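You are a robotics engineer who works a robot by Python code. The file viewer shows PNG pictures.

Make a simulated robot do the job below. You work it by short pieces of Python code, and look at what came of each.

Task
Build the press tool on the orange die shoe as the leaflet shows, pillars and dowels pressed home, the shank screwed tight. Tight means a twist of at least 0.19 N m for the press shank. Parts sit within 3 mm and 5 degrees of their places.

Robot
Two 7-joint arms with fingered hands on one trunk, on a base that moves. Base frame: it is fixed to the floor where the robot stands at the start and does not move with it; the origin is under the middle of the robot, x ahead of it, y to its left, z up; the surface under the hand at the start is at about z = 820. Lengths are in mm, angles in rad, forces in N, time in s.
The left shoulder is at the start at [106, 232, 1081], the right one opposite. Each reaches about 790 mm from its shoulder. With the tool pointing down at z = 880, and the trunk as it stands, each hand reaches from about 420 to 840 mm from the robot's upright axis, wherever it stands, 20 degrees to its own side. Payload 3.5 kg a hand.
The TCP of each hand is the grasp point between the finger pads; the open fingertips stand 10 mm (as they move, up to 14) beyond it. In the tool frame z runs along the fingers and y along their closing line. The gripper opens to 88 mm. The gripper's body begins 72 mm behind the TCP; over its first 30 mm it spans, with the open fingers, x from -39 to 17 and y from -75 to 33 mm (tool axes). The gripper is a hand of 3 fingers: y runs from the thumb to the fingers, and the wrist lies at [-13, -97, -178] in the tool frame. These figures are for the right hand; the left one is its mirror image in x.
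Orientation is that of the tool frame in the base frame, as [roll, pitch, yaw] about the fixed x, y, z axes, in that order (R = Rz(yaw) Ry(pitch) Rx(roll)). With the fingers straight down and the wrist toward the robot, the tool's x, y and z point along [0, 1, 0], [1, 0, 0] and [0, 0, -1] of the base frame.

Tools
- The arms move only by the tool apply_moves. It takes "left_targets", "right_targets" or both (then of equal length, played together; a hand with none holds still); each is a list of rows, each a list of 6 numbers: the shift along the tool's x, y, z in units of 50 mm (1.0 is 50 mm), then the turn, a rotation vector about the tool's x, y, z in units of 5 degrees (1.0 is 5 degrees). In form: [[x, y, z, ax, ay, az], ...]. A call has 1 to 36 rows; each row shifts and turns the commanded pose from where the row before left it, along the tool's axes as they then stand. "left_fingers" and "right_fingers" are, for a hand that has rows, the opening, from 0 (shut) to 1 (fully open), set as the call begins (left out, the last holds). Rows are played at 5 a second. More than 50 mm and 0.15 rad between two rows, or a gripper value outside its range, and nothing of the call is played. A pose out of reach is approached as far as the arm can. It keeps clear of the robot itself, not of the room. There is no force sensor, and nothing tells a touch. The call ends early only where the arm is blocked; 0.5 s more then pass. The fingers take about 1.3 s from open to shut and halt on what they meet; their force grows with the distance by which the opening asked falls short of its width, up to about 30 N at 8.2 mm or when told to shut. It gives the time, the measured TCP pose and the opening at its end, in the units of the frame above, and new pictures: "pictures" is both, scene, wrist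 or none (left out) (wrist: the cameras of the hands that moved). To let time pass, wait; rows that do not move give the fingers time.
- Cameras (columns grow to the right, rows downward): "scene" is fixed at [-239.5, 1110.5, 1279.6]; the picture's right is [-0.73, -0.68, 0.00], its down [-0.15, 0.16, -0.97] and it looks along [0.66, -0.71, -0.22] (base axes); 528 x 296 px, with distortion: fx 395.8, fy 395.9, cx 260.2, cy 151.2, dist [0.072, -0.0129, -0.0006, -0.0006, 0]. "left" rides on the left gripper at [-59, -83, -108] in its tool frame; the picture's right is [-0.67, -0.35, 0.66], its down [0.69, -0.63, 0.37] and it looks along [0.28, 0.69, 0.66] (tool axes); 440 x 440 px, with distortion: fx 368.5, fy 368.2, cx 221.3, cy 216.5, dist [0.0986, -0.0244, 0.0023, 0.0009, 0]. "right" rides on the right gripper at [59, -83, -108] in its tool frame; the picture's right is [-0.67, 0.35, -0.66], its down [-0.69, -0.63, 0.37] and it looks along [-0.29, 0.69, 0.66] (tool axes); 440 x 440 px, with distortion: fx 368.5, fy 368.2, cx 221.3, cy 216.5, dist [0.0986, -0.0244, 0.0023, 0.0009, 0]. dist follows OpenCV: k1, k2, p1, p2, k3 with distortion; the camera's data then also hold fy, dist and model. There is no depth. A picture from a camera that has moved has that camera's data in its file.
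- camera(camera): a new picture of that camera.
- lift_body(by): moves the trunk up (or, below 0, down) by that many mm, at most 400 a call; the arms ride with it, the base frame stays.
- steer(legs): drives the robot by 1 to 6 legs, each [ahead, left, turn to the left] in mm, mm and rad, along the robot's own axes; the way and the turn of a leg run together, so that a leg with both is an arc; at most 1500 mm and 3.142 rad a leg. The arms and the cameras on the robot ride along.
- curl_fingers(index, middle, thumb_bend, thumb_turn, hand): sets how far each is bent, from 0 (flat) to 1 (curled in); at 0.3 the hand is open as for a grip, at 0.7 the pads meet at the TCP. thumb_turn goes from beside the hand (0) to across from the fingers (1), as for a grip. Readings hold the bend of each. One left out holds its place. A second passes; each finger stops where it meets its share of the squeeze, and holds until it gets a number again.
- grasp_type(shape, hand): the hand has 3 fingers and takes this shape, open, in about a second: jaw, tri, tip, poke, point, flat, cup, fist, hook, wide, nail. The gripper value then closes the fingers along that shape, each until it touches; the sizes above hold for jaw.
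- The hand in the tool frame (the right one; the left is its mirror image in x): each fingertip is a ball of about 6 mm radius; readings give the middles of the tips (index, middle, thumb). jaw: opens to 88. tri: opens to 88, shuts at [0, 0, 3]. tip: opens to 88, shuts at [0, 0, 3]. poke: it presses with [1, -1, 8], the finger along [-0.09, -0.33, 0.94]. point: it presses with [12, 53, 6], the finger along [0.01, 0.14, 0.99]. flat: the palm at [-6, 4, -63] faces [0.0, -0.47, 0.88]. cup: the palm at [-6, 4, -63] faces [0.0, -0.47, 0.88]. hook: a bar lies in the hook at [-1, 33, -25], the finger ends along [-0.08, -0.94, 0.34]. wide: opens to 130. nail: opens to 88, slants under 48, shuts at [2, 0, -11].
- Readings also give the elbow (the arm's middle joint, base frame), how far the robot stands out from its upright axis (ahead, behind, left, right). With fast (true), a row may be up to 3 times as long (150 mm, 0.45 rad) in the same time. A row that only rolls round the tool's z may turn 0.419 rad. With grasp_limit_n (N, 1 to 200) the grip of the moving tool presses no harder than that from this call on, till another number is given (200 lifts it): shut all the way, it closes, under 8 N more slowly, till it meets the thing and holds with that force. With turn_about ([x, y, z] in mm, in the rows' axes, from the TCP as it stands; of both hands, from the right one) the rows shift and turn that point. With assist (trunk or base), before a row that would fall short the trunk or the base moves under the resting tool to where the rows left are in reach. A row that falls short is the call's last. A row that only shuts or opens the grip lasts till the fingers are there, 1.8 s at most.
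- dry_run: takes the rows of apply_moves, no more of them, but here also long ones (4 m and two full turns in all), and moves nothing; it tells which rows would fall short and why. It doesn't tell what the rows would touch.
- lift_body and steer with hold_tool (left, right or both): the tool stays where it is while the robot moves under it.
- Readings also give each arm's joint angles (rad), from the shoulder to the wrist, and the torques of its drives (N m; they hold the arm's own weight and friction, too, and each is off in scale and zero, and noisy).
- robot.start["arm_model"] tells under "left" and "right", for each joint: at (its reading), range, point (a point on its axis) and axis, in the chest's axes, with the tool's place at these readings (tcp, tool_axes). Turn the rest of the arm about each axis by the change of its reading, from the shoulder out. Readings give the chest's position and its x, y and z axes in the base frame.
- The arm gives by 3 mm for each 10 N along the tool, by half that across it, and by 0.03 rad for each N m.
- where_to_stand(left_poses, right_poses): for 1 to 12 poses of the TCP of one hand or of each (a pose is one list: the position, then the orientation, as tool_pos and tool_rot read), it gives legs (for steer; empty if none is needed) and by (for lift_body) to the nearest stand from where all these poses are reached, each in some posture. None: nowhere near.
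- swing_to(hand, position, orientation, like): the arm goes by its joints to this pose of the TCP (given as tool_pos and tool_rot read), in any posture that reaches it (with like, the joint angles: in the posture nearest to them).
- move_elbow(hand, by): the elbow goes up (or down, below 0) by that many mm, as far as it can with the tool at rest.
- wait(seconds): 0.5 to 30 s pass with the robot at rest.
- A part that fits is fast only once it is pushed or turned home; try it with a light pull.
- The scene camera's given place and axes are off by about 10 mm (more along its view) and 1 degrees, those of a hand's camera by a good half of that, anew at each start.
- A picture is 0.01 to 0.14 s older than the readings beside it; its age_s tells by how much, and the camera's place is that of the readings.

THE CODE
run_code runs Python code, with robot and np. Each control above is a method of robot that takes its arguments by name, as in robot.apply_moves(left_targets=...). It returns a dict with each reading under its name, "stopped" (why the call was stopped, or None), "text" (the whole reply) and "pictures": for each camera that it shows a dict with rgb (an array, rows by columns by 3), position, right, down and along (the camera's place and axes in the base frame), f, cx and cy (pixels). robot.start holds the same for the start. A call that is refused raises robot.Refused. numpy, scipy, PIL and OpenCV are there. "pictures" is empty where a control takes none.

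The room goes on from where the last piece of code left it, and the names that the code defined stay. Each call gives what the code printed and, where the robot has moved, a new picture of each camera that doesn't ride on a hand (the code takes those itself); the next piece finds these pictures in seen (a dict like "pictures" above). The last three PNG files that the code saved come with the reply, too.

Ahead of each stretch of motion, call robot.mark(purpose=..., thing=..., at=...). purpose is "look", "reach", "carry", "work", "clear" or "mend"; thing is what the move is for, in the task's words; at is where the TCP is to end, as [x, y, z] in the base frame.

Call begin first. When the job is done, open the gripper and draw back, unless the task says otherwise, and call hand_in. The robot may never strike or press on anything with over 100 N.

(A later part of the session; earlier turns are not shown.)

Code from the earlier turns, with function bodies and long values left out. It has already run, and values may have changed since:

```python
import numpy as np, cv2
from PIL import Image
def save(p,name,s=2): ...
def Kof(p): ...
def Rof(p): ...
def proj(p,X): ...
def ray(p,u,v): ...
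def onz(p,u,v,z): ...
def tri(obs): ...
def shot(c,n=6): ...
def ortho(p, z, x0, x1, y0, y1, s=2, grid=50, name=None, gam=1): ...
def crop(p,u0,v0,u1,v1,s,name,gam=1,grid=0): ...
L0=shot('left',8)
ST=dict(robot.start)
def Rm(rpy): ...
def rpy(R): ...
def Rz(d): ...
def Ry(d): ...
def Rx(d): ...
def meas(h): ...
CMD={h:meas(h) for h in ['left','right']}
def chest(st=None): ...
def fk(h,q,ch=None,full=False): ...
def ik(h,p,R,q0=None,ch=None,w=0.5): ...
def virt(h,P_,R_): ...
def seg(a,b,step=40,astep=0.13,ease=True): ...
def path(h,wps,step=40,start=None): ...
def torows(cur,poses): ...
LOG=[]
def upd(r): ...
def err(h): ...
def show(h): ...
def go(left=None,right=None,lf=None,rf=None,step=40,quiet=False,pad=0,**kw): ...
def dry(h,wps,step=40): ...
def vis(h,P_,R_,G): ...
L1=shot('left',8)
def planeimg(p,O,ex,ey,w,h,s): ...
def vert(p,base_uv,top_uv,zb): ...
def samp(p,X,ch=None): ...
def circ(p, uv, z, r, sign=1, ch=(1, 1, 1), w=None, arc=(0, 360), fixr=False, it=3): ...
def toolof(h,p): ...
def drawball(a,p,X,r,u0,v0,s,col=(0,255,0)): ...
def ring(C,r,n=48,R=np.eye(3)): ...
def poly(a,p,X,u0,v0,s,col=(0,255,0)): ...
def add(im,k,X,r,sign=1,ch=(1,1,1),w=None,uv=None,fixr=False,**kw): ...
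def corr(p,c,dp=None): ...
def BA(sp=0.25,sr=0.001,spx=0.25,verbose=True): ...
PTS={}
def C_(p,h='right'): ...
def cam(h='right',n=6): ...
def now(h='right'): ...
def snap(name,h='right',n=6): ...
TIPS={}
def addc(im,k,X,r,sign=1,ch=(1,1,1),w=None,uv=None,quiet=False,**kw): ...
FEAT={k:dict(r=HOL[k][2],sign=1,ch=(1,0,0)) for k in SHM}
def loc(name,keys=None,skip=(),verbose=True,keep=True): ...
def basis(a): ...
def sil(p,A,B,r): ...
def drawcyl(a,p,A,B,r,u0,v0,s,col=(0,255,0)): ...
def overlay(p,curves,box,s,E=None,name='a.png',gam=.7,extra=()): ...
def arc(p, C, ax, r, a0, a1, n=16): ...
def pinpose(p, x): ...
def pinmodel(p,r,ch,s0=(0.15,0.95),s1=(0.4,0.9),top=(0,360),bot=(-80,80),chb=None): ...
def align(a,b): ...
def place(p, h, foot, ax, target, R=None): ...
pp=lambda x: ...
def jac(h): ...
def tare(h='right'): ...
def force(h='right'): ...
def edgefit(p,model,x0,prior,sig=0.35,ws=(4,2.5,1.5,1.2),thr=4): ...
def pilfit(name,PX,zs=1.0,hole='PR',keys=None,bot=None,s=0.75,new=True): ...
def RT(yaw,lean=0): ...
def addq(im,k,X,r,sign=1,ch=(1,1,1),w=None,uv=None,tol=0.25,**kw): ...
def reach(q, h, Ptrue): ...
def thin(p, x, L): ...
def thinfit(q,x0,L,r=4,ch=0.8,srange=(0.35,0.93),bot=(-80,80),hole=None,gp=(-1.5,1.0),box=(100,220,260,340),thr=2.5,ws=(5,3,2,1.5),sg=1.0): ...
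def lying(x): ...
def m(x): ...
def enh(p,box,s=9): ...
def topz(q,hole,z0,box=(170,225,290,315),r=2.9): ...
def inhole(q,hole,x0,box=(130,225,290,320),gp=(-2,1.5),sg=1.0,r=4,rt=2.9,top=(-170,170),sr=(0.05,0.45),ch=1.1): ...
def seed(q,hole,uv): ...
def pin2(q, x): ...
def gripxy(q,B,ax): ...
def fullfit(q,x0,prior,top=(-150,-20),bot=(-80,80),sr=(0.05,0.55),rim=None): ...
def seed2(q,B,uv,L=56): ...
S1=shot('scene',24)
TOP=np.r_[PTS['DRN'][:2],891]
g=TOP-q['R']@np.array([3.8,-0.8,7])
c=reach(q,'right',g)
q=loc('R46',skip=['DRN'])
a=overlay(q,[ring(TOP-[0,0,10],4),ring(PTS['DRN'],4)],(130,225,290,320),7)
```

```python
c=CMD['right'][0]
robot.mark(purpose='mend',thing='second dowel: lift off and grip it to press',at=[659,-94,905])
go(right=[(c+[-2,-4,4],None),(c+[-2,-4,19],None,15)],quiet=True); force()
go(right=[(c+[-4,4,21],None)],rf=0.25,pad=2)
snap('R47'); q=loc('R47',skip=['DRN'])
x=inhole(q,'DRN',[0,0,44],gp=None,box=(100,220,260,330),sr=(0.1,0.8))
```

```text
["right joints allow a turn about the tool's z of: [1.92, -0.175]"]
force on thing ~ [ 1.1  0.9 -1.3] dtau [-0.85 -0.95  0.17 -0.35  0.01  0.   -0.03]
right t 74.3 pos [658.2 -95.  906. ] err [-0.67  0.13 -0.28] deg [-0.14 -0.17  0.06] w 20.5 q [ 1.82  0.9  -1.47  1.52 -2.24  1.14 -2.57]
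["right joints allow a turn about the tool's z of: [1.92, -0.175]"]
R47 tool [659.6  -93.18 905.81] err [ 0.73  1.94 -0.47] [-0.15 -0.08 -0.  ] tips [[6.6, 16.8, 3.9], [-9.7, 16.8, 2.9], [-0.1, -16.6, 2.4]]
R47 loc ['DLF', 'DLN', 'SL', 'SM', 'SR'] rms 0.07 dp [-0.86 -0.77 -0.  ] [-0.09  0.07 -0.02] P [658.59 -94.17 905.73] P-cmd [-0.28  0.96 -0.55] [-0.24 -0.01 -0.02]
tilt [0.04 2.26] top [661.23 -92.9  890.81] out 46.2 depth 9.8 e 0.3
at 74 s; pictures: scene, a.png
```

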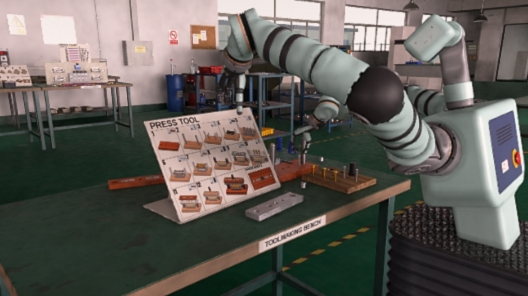

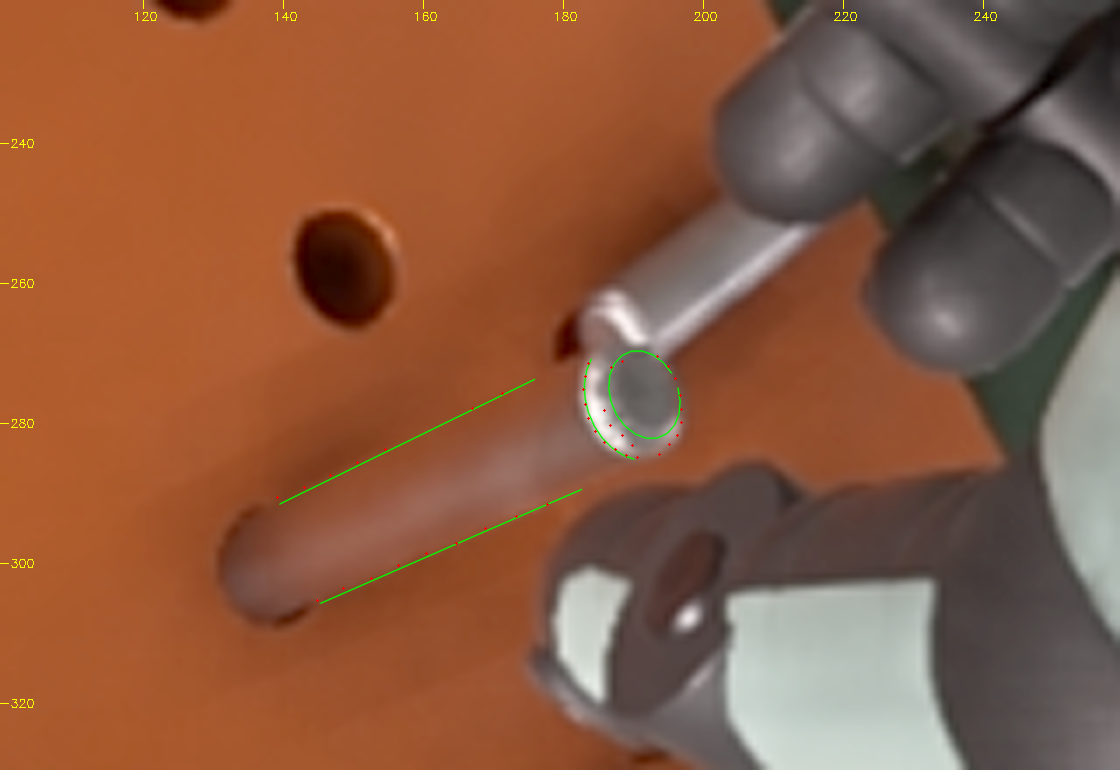

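```python
r=upd(robot.grasp_type(shape='tip',hand='right')); print(ST['right_fingertips'],ST['right_bend'],ST['right_gripper_width'])
g=np.array([661.2,-94.0,886.5])-q['R']@np.array([0,0,0])
robot.mark(purpose='reach',thing='second dowel',at=g.tolist())
go(right=[(reach(q,'right',g),None)],rf=0.2,step=6,pad=1)
snap('R48'); q=loc('R48',skip=['DRN']); print(ST['right_bend'])
a=overlay(q,[ring(PTS['DRN'],4)],(100,180,320,340),5,name=None)
for t in TIPS['R48']: drawball(a,q,q['P']+q['R']@t,5,100,180,5,(255,255,0))
Image.fromarray(a).save('a.png')
```

```text
[[1.7, 48.1, 1.6], [-8.0, -2.6, -37.4], [0.1, -49.6, 1.6]] [0.31, 0.91, 0.33, 0.98] 81.9
right t 77.0 pos [660.4 -94.3 886.5] err [-1.08  0.66 -0.55] deg [-0.14 -0.17  0.06] w 16.2 q [ 1.79  0.89 -1.48  1.51 -2.27  1.11 -2.55]
["right joints allow a turn about the tool's z of: [1.745, -0.175]"]
R48 tool [661.91 -94.98 886.7 ] err [ 0.43 -0.02 -0.35] [-0.29 -0.02  0.03] tips [[1.3, 6.4, 1.1], [-6.7, -2.9, -41.1], [0.1, -9.7, 0.9]]
R48 loc ['DLF', 'DLN', 'SL', 'SM', 'SR'] rms 0.06 dp [-1.06  0.22  0.66] [ 0.07  0.04 -0.01] P [660.78 -94.64 887.25] P-cmd [-0.7   0.32  0.2 ] [-0.22  0.01  0.03]
[0.71, 0.94, 0.63, 1.0]
at 77 s; pictures: scene, a.png
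```

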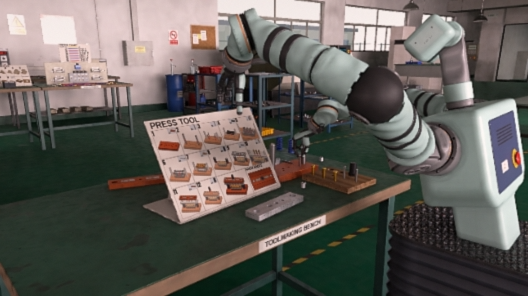

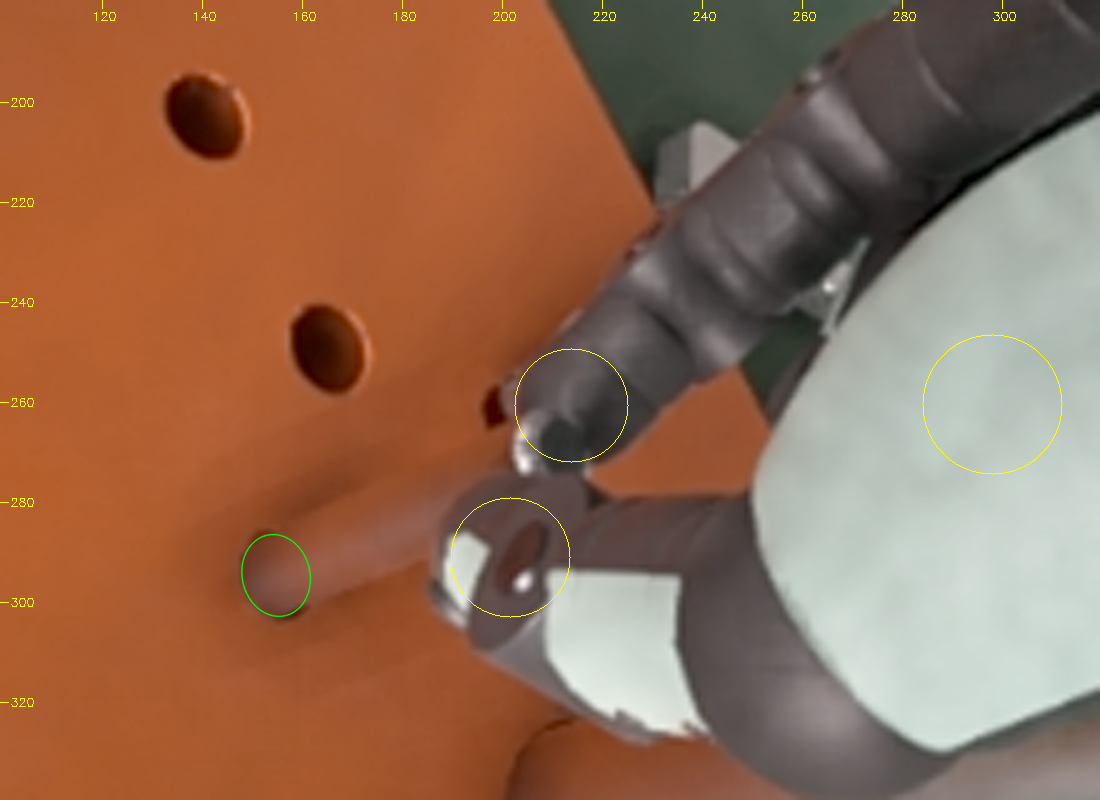

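```python
print(LOG[-1]); force()
a=overlay(q,[ring(PTS['DRN'],4),ring(PTS['DRN']+[0,0,46],2.9),ring(PTS['DRN']+[0,0,35],2.9)],(140,235,250,320),11,gam=0.55)
print(seed(q,'DRN',(211.5,268)))
```

```text
t: 77.0
left_tool_pos: [447.7, 465.2, 1152.7]
left_tool_rot: [2.969, 0.005, 1.207]
left_gripper_width: 87.6
left_shape: jaw
left_bend: [0.3, 0.3, 0.3, 0.97]
left_fingertips: [[-5.0, 49.0, 1.5], [9.2, 49.7, 3.1], [0.1, -50.0, 1.5]]
left_joint angles: [1.292, 2.211, -0.733, 1.655, 2.737, -1.333, 0.014]
left_joint torques: [1.61, 5.99, 4.86, -2.02, 0.16, 0.44, -0.02]
left_elbow: [63.9, 503.5, 1208.2]
right_tool_pos: [660.4, -94.3, 886.5]
right_tool_rot: [3.12, 0.037, 1.869]
right_gripper_width: 16.2
right_shape: tip
right_bend: [0.71, 0.94, 0.63, 1.0]
right_fingertips: [[1.3, 6.4, 1.1], [-6.7, -2.9, -41.1], [0.1, -9.7, 0.9]]
right_joint angles: [1.791, 0.887, -1.48, 1.511, -2.269, 1.114, -2.55]
right_joint torques: [18.21, 4.11, 6.33, -0.47, -0.23, -0.44, 0.1]
right_elbow: [382.6, -351.0, 1107.7]
right joints allow a turn about the tool's z of: [1.745, -0.175]
trunk travel left (down, up): [-150.0, 305.0]
robot x, y, heading: [4.9, 0.4, -0.001]
stands out: [698.0, 234.0, 586.0, 422.0]
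chest position: [47.3, 1.6, 1065.7]
chest axes: [[0.969, -0.0003, -0.2473], [0.0, 1.0, -0.0012], [0.2473, 0.0012, 0.969]]
force on thing ~ [ 0.7  1.1 -0.1] dtau [-0.38 -0.39  0.53  0.3  -0.07 -0.17  0.03]
[np.float64(0.012027829947046412), np.float64(0.042948527818908434), np.float64(42.88060189947358)]
at 77 s; pictures: a.png
```

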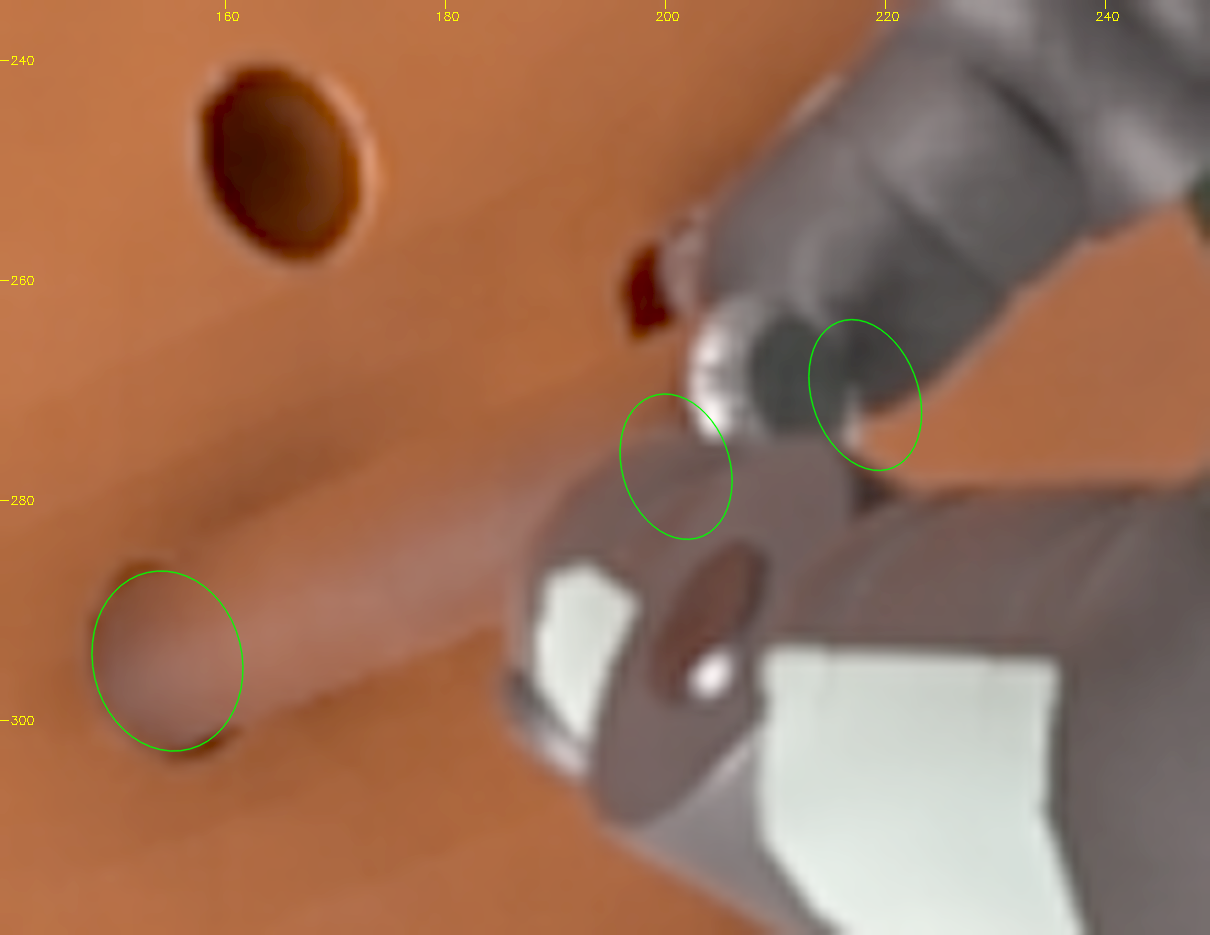

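```python
c=CMD['right'][0]
go(right=[(c,None),(c+[0.3,0.5,-5],None,2.6)],rf=0.29,quiet=True); print(ST['right_fingertips'],ST['right_gripper_width'])
snap('R49'); q=loc('R49',skip=['DRN'])
a1=overlay(q,[ring(PTS['DRN'],4),ring(PTS['DRN']+[0,0,46],2.9),ring(PTS['DRN']+[0,0,35],2.9)],(140,235,260,320),8,gam=0.55)
go(right=[(CMD['right'][0],None)],rf=0,grasp_limit_n=14,pad=2); force()
snap('R50'); q=loc('R50',skip=['DRN']); print(ST['right_bend'])
a2=overlay(q,[ring(PTS['DRN'],4),ring(PTS['DRN']+[0,0,46],2.9),ring(PTS['DRN']+[0,0,35],2.9)],(140,235,260,320),8,gam=0.55)
Image.fromarray(np.vstack([a1,a2])).save('a.png')
```

```text
["right joints allow a turn about the tool's z of: [1.745, -0.349]"]
[[-0.4, 19.2, 3.7], [-7.3, -2.3, -39.2], [0.1, -19.6, 2.0]] 25.1
R49 tool [661.56 -93.65 882.97] err [-0.22  0.81  0.92] [-0.28  0.05 -0.01] tips [[-0.4, 19.2, 3.7], [-7.3, -2.3, -39.2], [0.1, -19.6, 2.0]]
R49 loc ['DLF', 'DLN', 'SL', 'SM', 'SR'] rms 0.1 dp [-0.   -0.33 -0.43] [-0.01 -0.   -0.05] P [661.53 -94.08 882.55] P-cmd [-0.25  0.38  0.49] [-0.29  0.05 -0.06]
right t 80.4 pos [662.6 -94.6 881.9] err [ 0.82 -0.14 -0.15] deg [-0.14 -0.17  0.06] w 4.7 q [ 1.78  0.88 -1.48  1.51 -2.28  1.11 -2.54]
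["right joints allow a turn about the tool's z of: [1.745, -0.349]"]
force on thing ~ [-0.7  0.1  1.6] dtau [ 0.85 -0.04  0.59  0.14 -0.01 -0.06 -0.03]
R50 tool [661.65 -93.63 882.75] err [-0.13  0.83  0.7 ] [-0.3   0.01  0.02] tips [[1.0, 6.3, 2.2], [-6.9, -2.9, -46.7], [0.0, -9.5, 2.3]]
R50 loc ['DLF', 'DLN', 'SL', 'SM', 'SR'] rms 0.06 dp [-0.01 -0.33 -0.4 ] [ 0.    0.   -0.04] P [661.61 -94.02 882.35] P-cmd [-0.17  0.44  0.29] [-0.3   0.01 -0.02]
[0.69, 0.99, 0.66, 1.0]
at 80 s; pictures: scene, a.png
```

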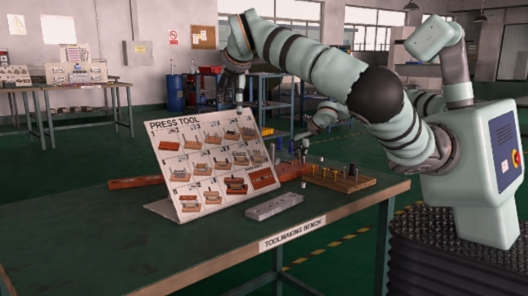

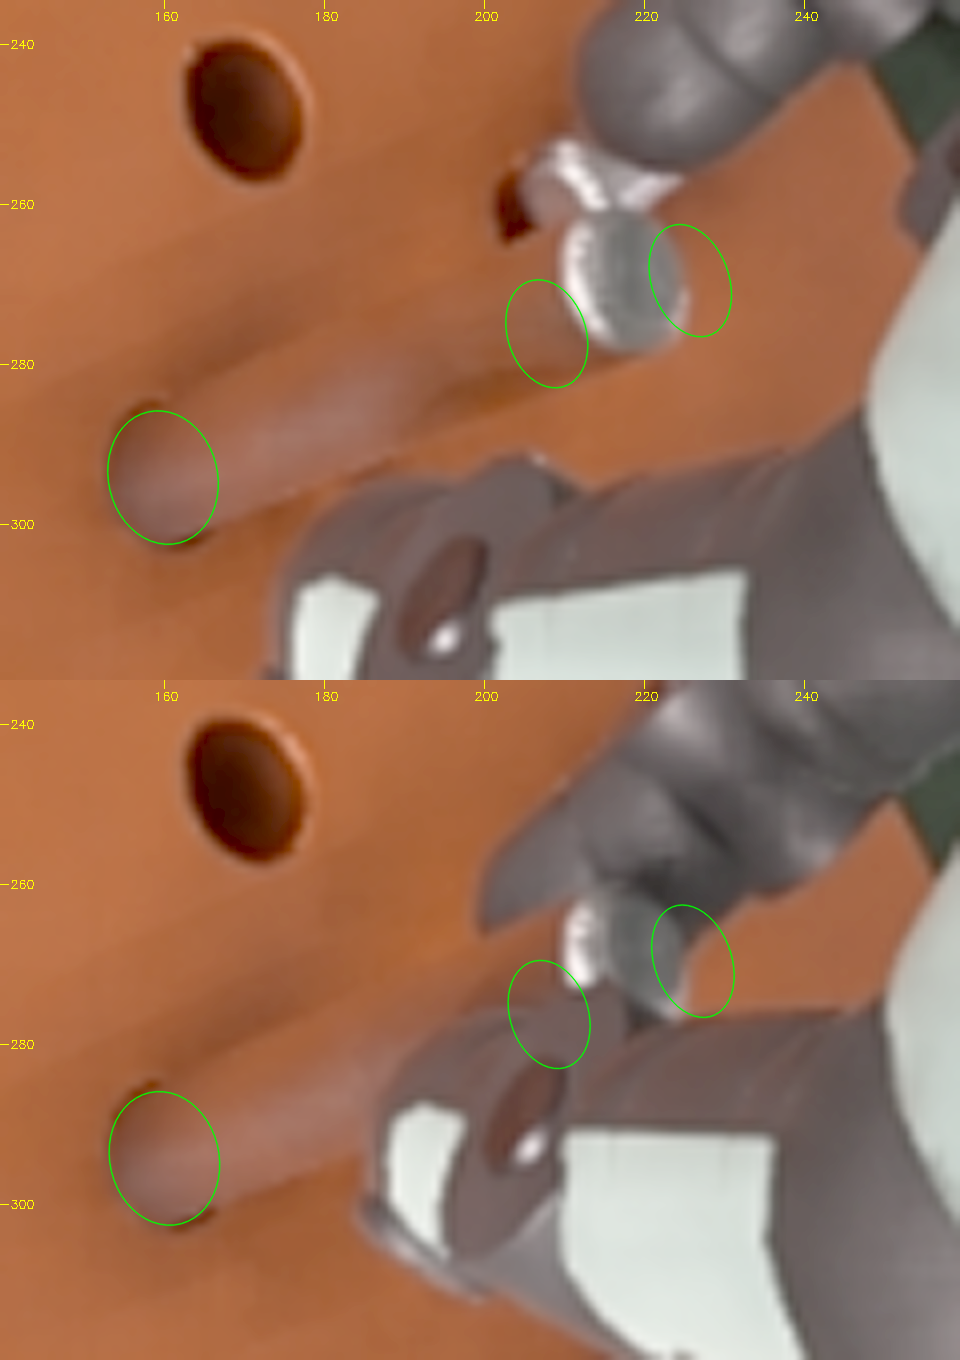

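```python
c=CMD['right'][0]; tare()
robot.mark(purpose='work',thing='second dowel: press home',at=[661,-94,875])
go(right=[(c+[-0.3,-0.6,-11],None)],step=3,pad=1); force()
snap('R51'); q=loc('R51',skip=['DRN']); print(ST['right_bend'])
a2=overlay(q,[ring(PTS['DRN'],4),ring(PTS['DRN']+[0,0,42],2.9),ring(PTS['DRN']+[0,0,35],2.9)],(140,235,260,320),9,gam=0.55)
```

```text
right t 81.9 pos [660.8 -95.  877.1] err [-0.68  0.06  6.05] deg [-0.14 -0.35  0.07] w 3.5 q [ 1.77  0.88 -1.49  1.5  -2.29  1.09 -2.53]
["right joints allow a turn about the tool's z of: [1.745, -0.349]"]
force on thing ~ [ -2.    1.4 -12.2] dtau [-7.89 -2.83 -4.08  2.32  0.89  0.9   0.02]
R51 tool [660.3  -94.03 876.95] err [-1.18  1.03  5.89] [-0.11 -0.34  0.05] tips [[1.8, 6.0, 2.5], [-7.7, -2.4, -49.1], [-1.4, -7.8, 2.2]]
R51 loc ['DLF', 'DLN', 'SL', 'SM', 'SR'] rms 0.04 dp [ 0.64 -0.57  0.25] [-0.04 -0.05 -0.03] P [661.03 -94.74 877.32] P-cmd [-0.45  0.32  6.27] [-0.15 -0.4   0.02]
[0.69, 1.0, 0.67, 1.0]
at 82 s; pictures: scene, a.png
```

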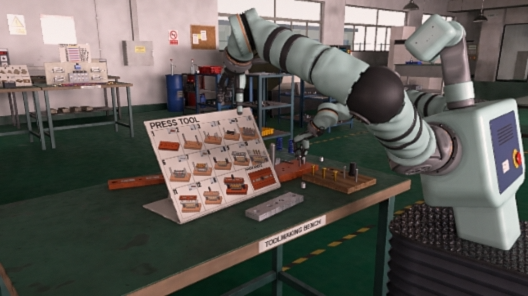

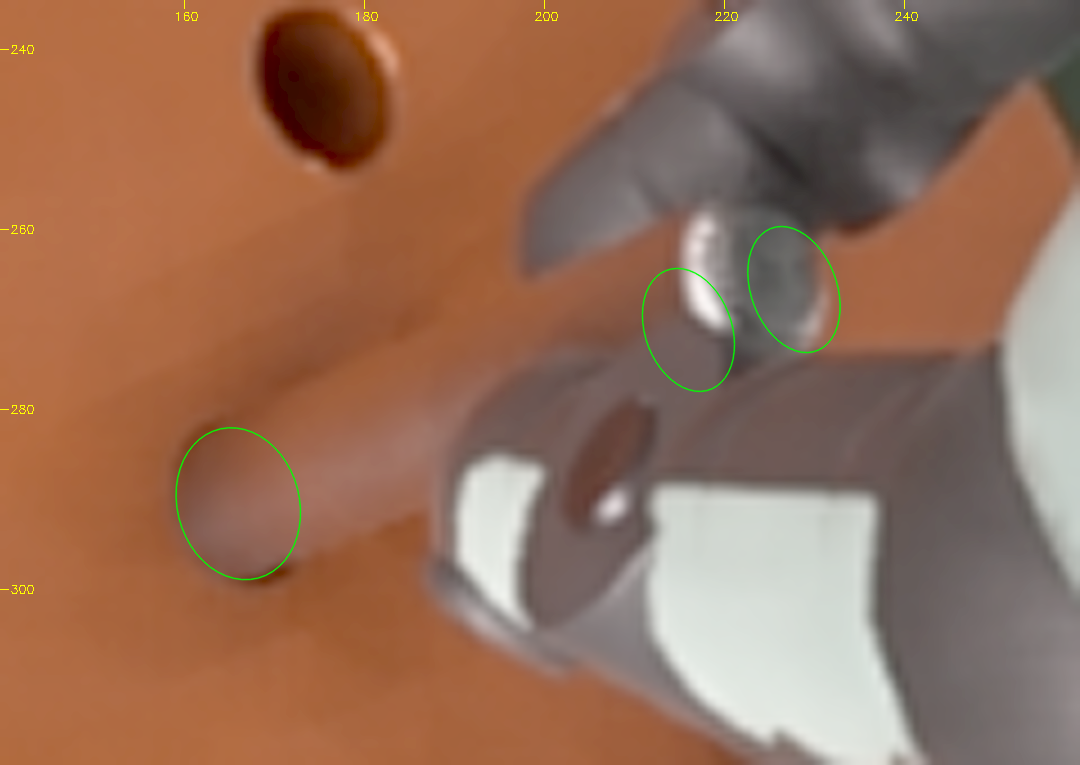

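```python
BL=onz(L1,336,367,821); BR=onz(L0,433.5,323.5,821)
ex=(BR-BL)/np.linalg.norm(BR-BL); a=np.radians(25); n=np.cross([0,0,1],ex); ey=np.sin(a)*n+np.cos(a)*np.array([0,0,1])
im=planeimg(L0,BL+325*ex+185*ey,ex,ey,90,80,12); Image.fromarray(im).save('a.png')
im=planeimg(L0,BL+325*ex+95*ey,ex,ey,90,80,12); Image.fromarray(im).save('b.png')
im=planeimg(L1,BL+160*ex+185*ey,ex,ey,160,80,8); im2=planeimg(L1,BL+5*ex+100*ey,ex,ey,160,80,8); Image.fromarray(np.vstack([im,im2])).save('c.png')
```

```text
at 82 s; pictures: a.png, b.png, c.png
```

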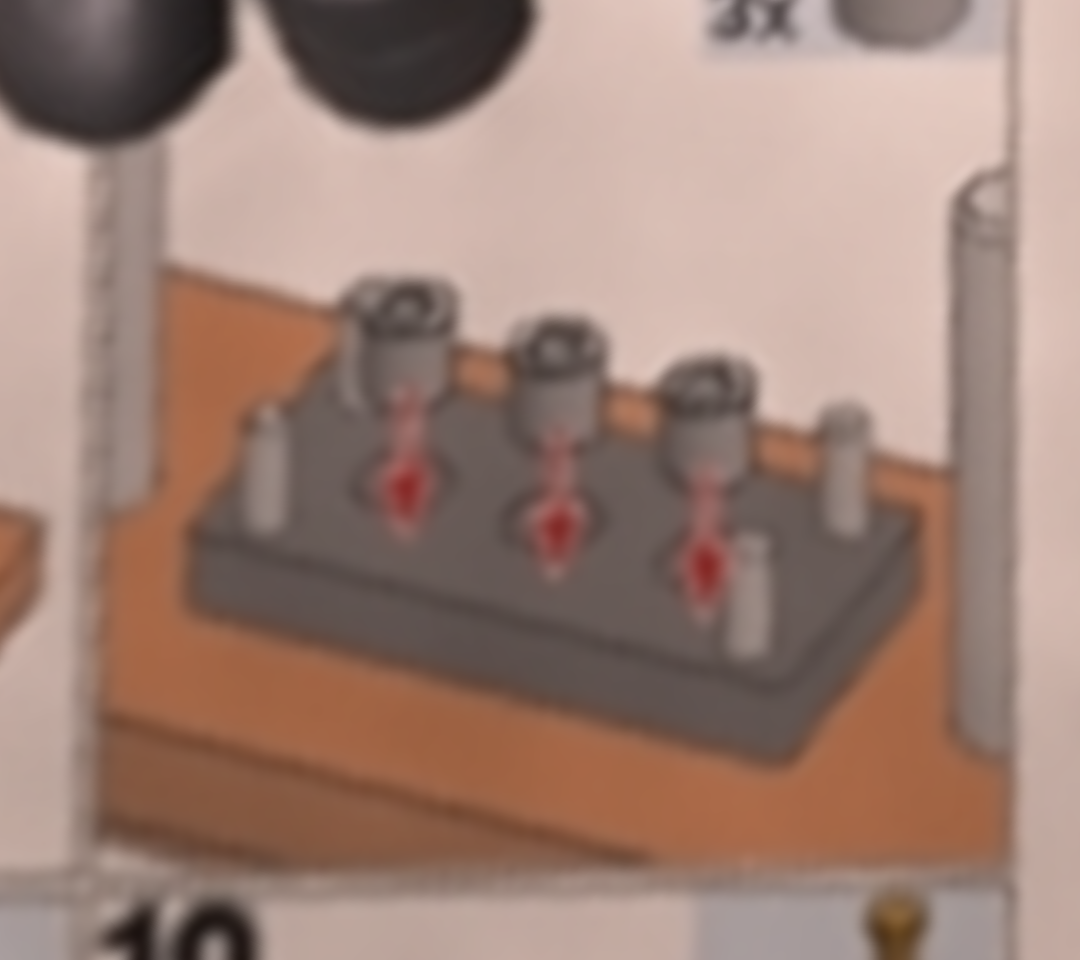

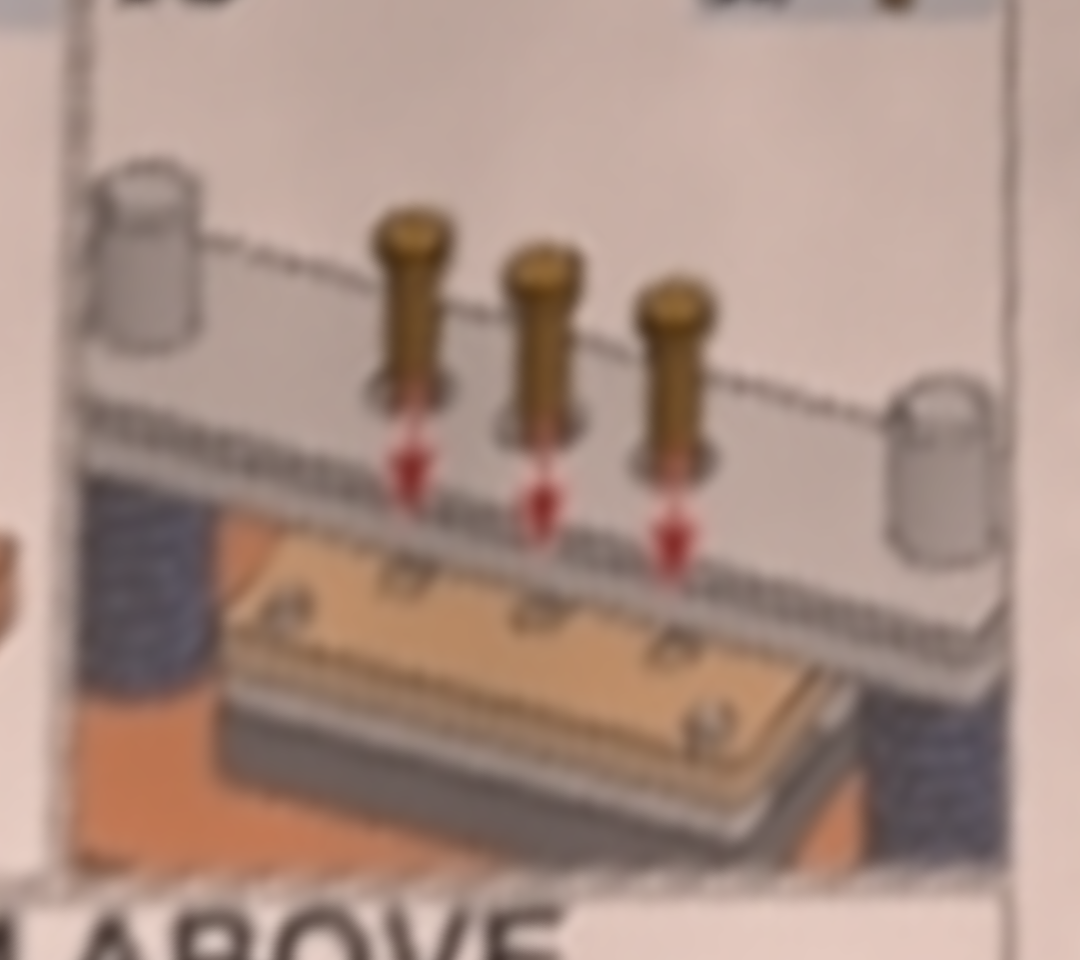

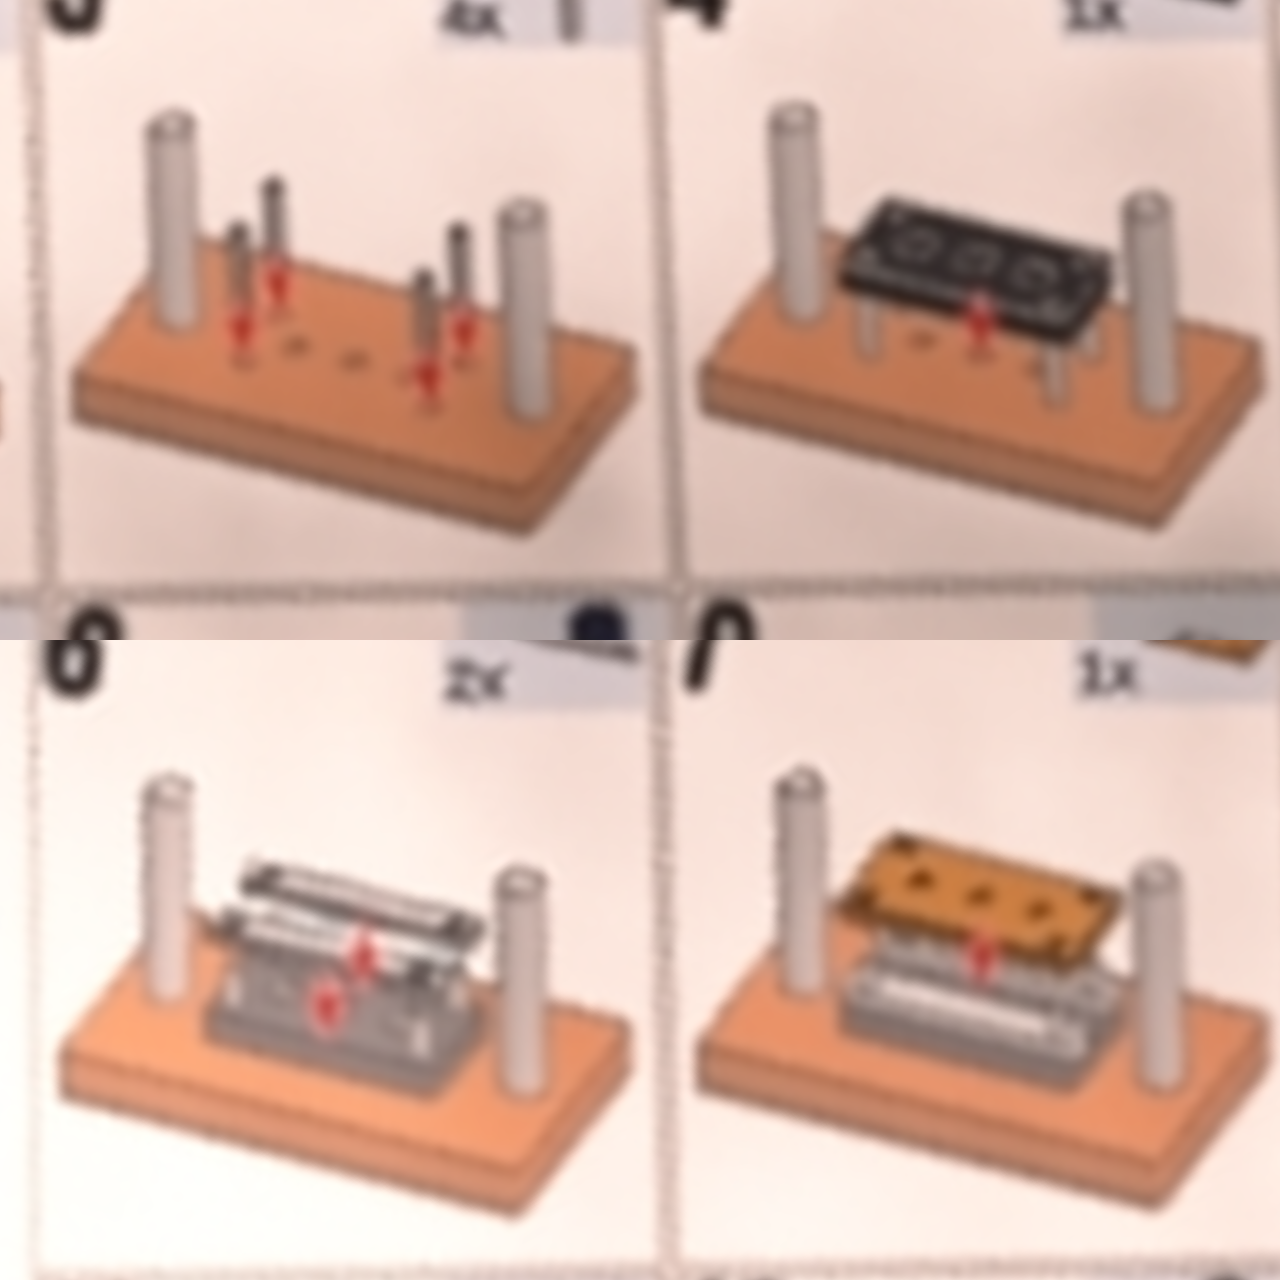

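```python
c=CMD['right'][0]
go(right=[(c+[0,0,6],None),(c+[0,0,6],None),(c+[0.6,-0.3,11.5],None)],rf=0.2,quiet=True,pad=1)
snap('R52'); q=loc('R52',skip=['DRN']); tare()
x=inhole(q,'DRN',[0,0,41],gp=None,box=(140,235,260,320),sr=(0.1,0.4))
print(q['R'].T@(PTS['DRN']+[0,0,x[2]]-q['P']),ST['right_gripper_width'])
```

```text
["right joints allow a turn about the tool's z of: [1.745, -0.349]"]
R52 tool [661.5  -93.95 883.07] err [-0.58  1.41  0.51] [-0.25 -0.13  0.01] tips [[1.0, 15.4, 3.9], [-7.1, -4.3, -42.0], [-0.1, -16.0, 3.6]]
R52 loc ['DLF', 'DLN', 'SL', 'SM', 'SR'] rms 0.04 dp [ 0.05  0.07 -0.2 ] [-0.    0.01 -0.01] P [661.52 -93.9  882.85] P-cmd [-0.56  1.47  0.3 ] [-0.25 -0.12  0.  ]
tilt [-0.15  1.68] top [661.1  -93.48 886.79] out 42.1 depth 13.9 e 0.27
[-0.85 -0.47 -3.93] 16.5
at 83 s; pictures: scene, a.png
```

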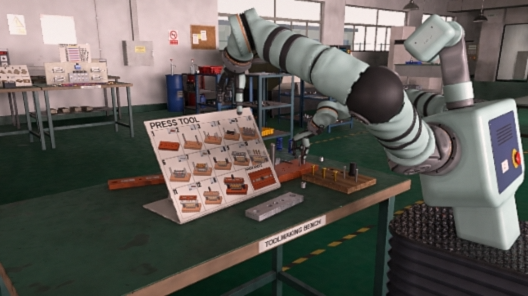

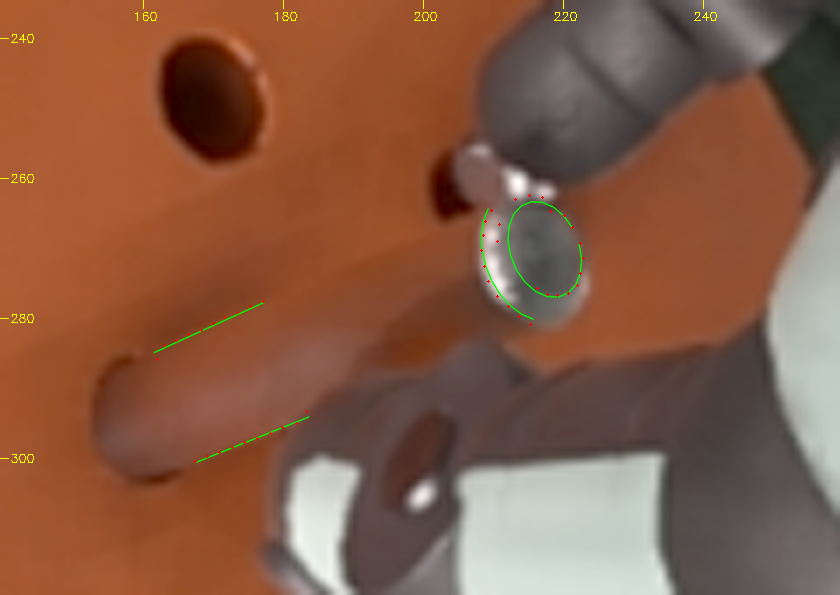

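```python
c=CMD['right'][0]
go(right=[(c,None)],rf=0,grasp_limit_n=24,pad=2,quiet=True); print(ST['right_fingertips'])
c2=c+[0,-1.5,0]
go(right=[(c2+[0,0,-1],None),(c2+[0,-0.6,-3],None),(c2+[0.7,0,-5],None),(c2+[0,0.4,-7],None),(c2+[-0.7,0,-9],None),(c2+[0,-0.3,-11],None)],pad=1); force()
snap('R53'); q=loc('R53',skip=['DRN']); print(ST['right_bend'])
a2=overlay(q,[ring(PTS['DRN'],4),ring(PTS['DRN']+[0,0,42],2.9),ring(PTS['DRN']+[0,0,37],2.9)],(140,235,260,320),9,gam=0.55)
```

```text
["right joints allow a turn about the tool's z of: [1.745, -0.349]"]
[[0.7, 6.4, 2.8], [-7.3, -3.1, -45.5], [0.4, -7.6, 2.0]]
right t 86.4 pos [660.6 -94.9 878.8] err [-1.48  2.26  7.25] deg [ 0.   -0.43  0.18] w 0.9 q [ 1.77  0.88 -1.49  1.5  -2.29  1.09 -2.53]
["right joints allow a turn about the tool's z of: [1.745, -0.349]"]
force on thing ~ [  1.2  -0.9 -14.1] dtau [-9.1  -1.68 -4.73  0.01  0.63  1.06 -0.25]
R53 tool [660.57 -94.74 879.59] err [-1.51  2.42  8.04] [-0.11 -0.42  0.1 ] tips [[0.7, 6.4, 2.8], [-6.9, -2.9, -48.1], [-1.7, -7.2, 1.5]]
R53 loc ['DLF', 'DLN', 'SL', 'SM', 'SR'] rms 0.06 dp [ 0.14 -0.4  -0.7 ] [-0.02  0.06 -0.03] P [660.58 -95.23 878.79] P-cmd [-1.5   1.93  7.24] [-0.13 -0.36  0.07]
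[0.69, 1.0, 0.7, 1.0]
at 86 s; pictures: scene, a.png
```

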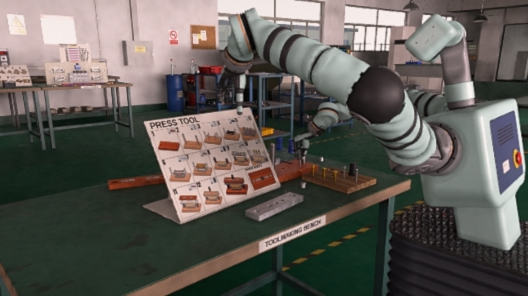

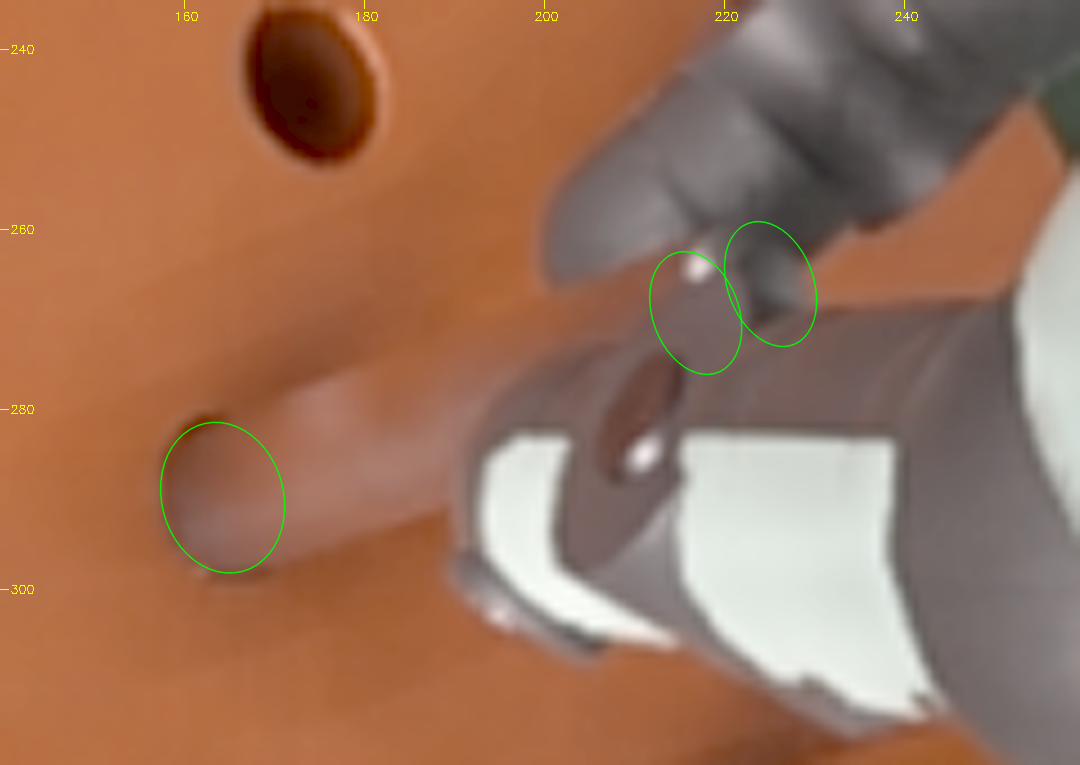

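```python
c=CMD['right'][0]
robot.mark(purpose='work',thing='second dowel: light pull to check the fit',at=[661,-95,882])
go(right=[(c+[-0.3,0.8,11],None)],step=5,pad=1); force()
snap('R54'); q=loc('R54',skip=['DRN']); print(ST['right_bend'])
a2=overlay(q,[ring(PTS['DRN'],4),ring(PTS['DRN']+[0,0,42],2.9),ring(PTS['DRN']+[0,0,37],2.9)],(140,235,260,320),9,gam=0.55)
```

```text
right t 87.5 pos [660.9 -95.  880.5] err [-0.88  1.36 -2.05] deg [-0.17  0.12  0.05] w 0.5 q [ 1.78  0.89 -1.49  1.51 -2.28  1.1  -2.54]
["right joints allow a turn about the tool's z of: [1.745, -0.349]"]
force on thing ~ [ 0.4 -2.1 10.3] dtau [ 6.4   2.99  2.85 -1.55 -0.66 -0.59  0.08]
R54 tool [663.43 -95.35 879.42] err [ 1.65  1.01 -3.14] [-0.29  0.14  0.05] tips [[0.7, 6.4, 2.8], [-8.4, -2.3, -49.2], [-1.4, -6.7, 2.9]]
R54 loc ['DLF', 'DLN', 'SL', 'SM', 'SR'] rms 0.08 dp [-1.79 -0.18  0.44] [ 0.02  0.04 -0.  ] P [661.56 -95.49 879.77] P-cmd [-0.22  0.87 -2.78] [-0.27  0.18  0.05]
[0.69, 1.0, 0.7, 1.0]
at 88 s; pictures: scene, a.png
```

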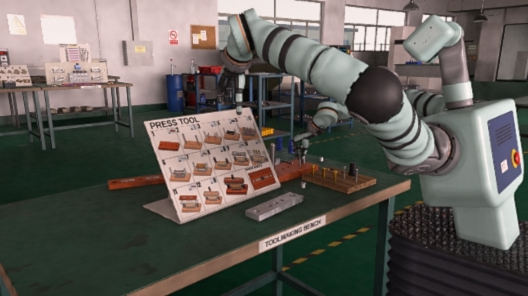

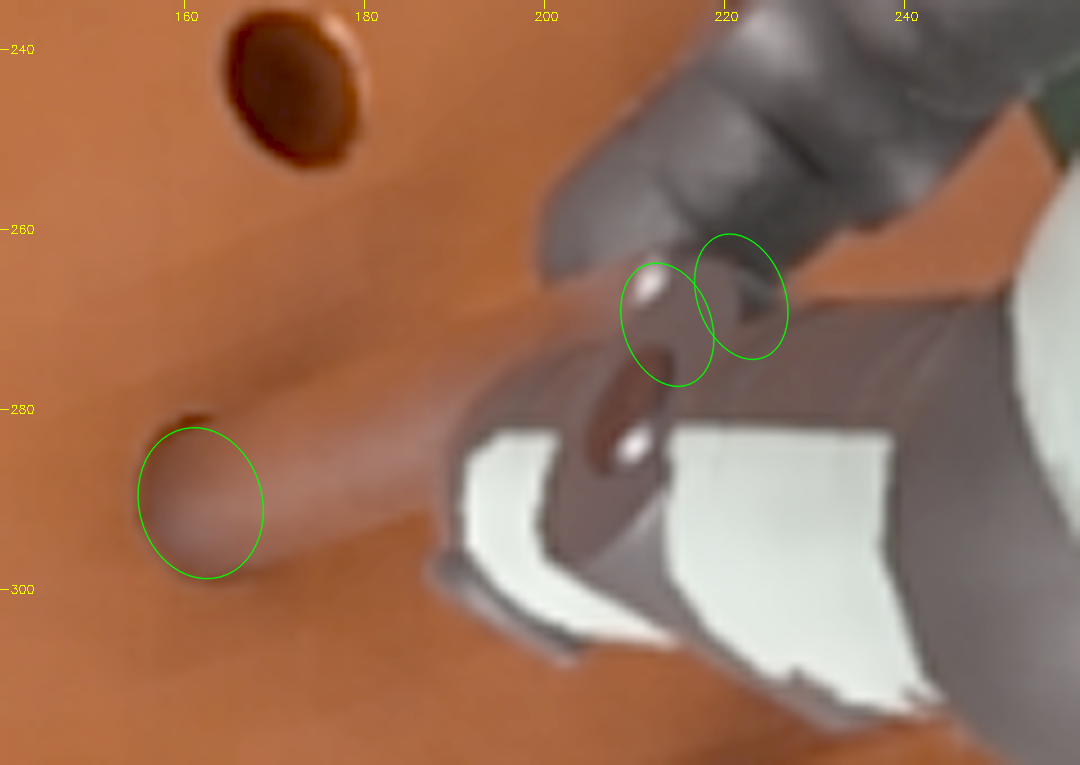

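```python
del FEAT['DRN']
c=CMD['right'][0]
robot.mark(purpose='clear',thing='second dowel',at=[661,-95,905])
go(right=[(c-[0,0,2.5],None),(c-[0,0,2.5],None),(c+[0,0,22],None,13)],rf=0.27,quiet=True)
snap('R55'); q55=loc('R55')
x=inhole(q55,'DRN',[0,0,41],gp=None,box=(100,220,260,330),sr=(0.1,0.8))
RD3=Rx(0.3)@RT(10,0)
g=PTS['D2']-RD3@np.array([0.3,0,0]); g[2]=878
robot.mark(purpose='reach',thing='third dowel',at=g.tolist())
go(right=[(g+[14,0,32],RD3,42),(g+[0,0,22],RD3)])
snap('R56'); q=loc('R56')
overlay(q,[ring(PTS['DRN']+[0,0,41],4),ring(PTS['DRN'],4)],(0,0,440,440),2.5,name='b.png')
```

```text
["right joints allow a turn about the tool's z of: [1.745, -0.175]"]
R55 tool [660.62 -93.19 904.27] err [-1.16  3.18 -0.28] [-0.18 -0.04  0.15] tips [[-0.4, 17.8, 2.9], [-6.8, -2.7, -41.6], [-1.0, -19.5, 3.9]]
R55 loc ['DLF', 'DLN', 'SL', 'SM', 'SR'] rms 0.07 dp [-0.69 -1.11  0.06] [-0.03  0.06 -0.06] P [659.77 -94.47 904.23] P-cmd [-2.01  1.89 -0.32] [-0.22  0.02  0.09]
tilt [-1.05 -0.43] top [660.45 -95.03 885.9 ] out 41.2 depth 14.8 e 0.21
right t 90.6 pos [465.9 -95.  898.2] err [ 1.02  1.59 -1.8 ] deg [-0.08 -0.29 -0.02] w 25.1 q [ 1.85  1.12 -1.5   2.34 -2.61  1.53 -1.99]
["right joints allow a turn about the tool's z of: [5.76, -0.873]"]
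R56 tool [465.38 -93.52 899.88] err [ 0.5   3.07 -0.12] [-0.2  -0.22  0.07] tips [[-0.4, 17.8, 2.9], [-6.9, -3.4, -41.0], [0.4, -18.0, 2.7]]
R56 loc ['DLF', 'DLN', 'SL', 'SM', 'SR', 'D1', 'D2', 'P2', 'P3'] rms 0.2 dp [ 0.45 -1.83 -0.72] [0.01 0.08 0.07] P [465.71 -95.21 899.  ] P-cmd [ 0.83  1.39 -1.  ] [-0.19 -0.14  0.14]
at 91 s; pictures: scene, a.png, b.png
```

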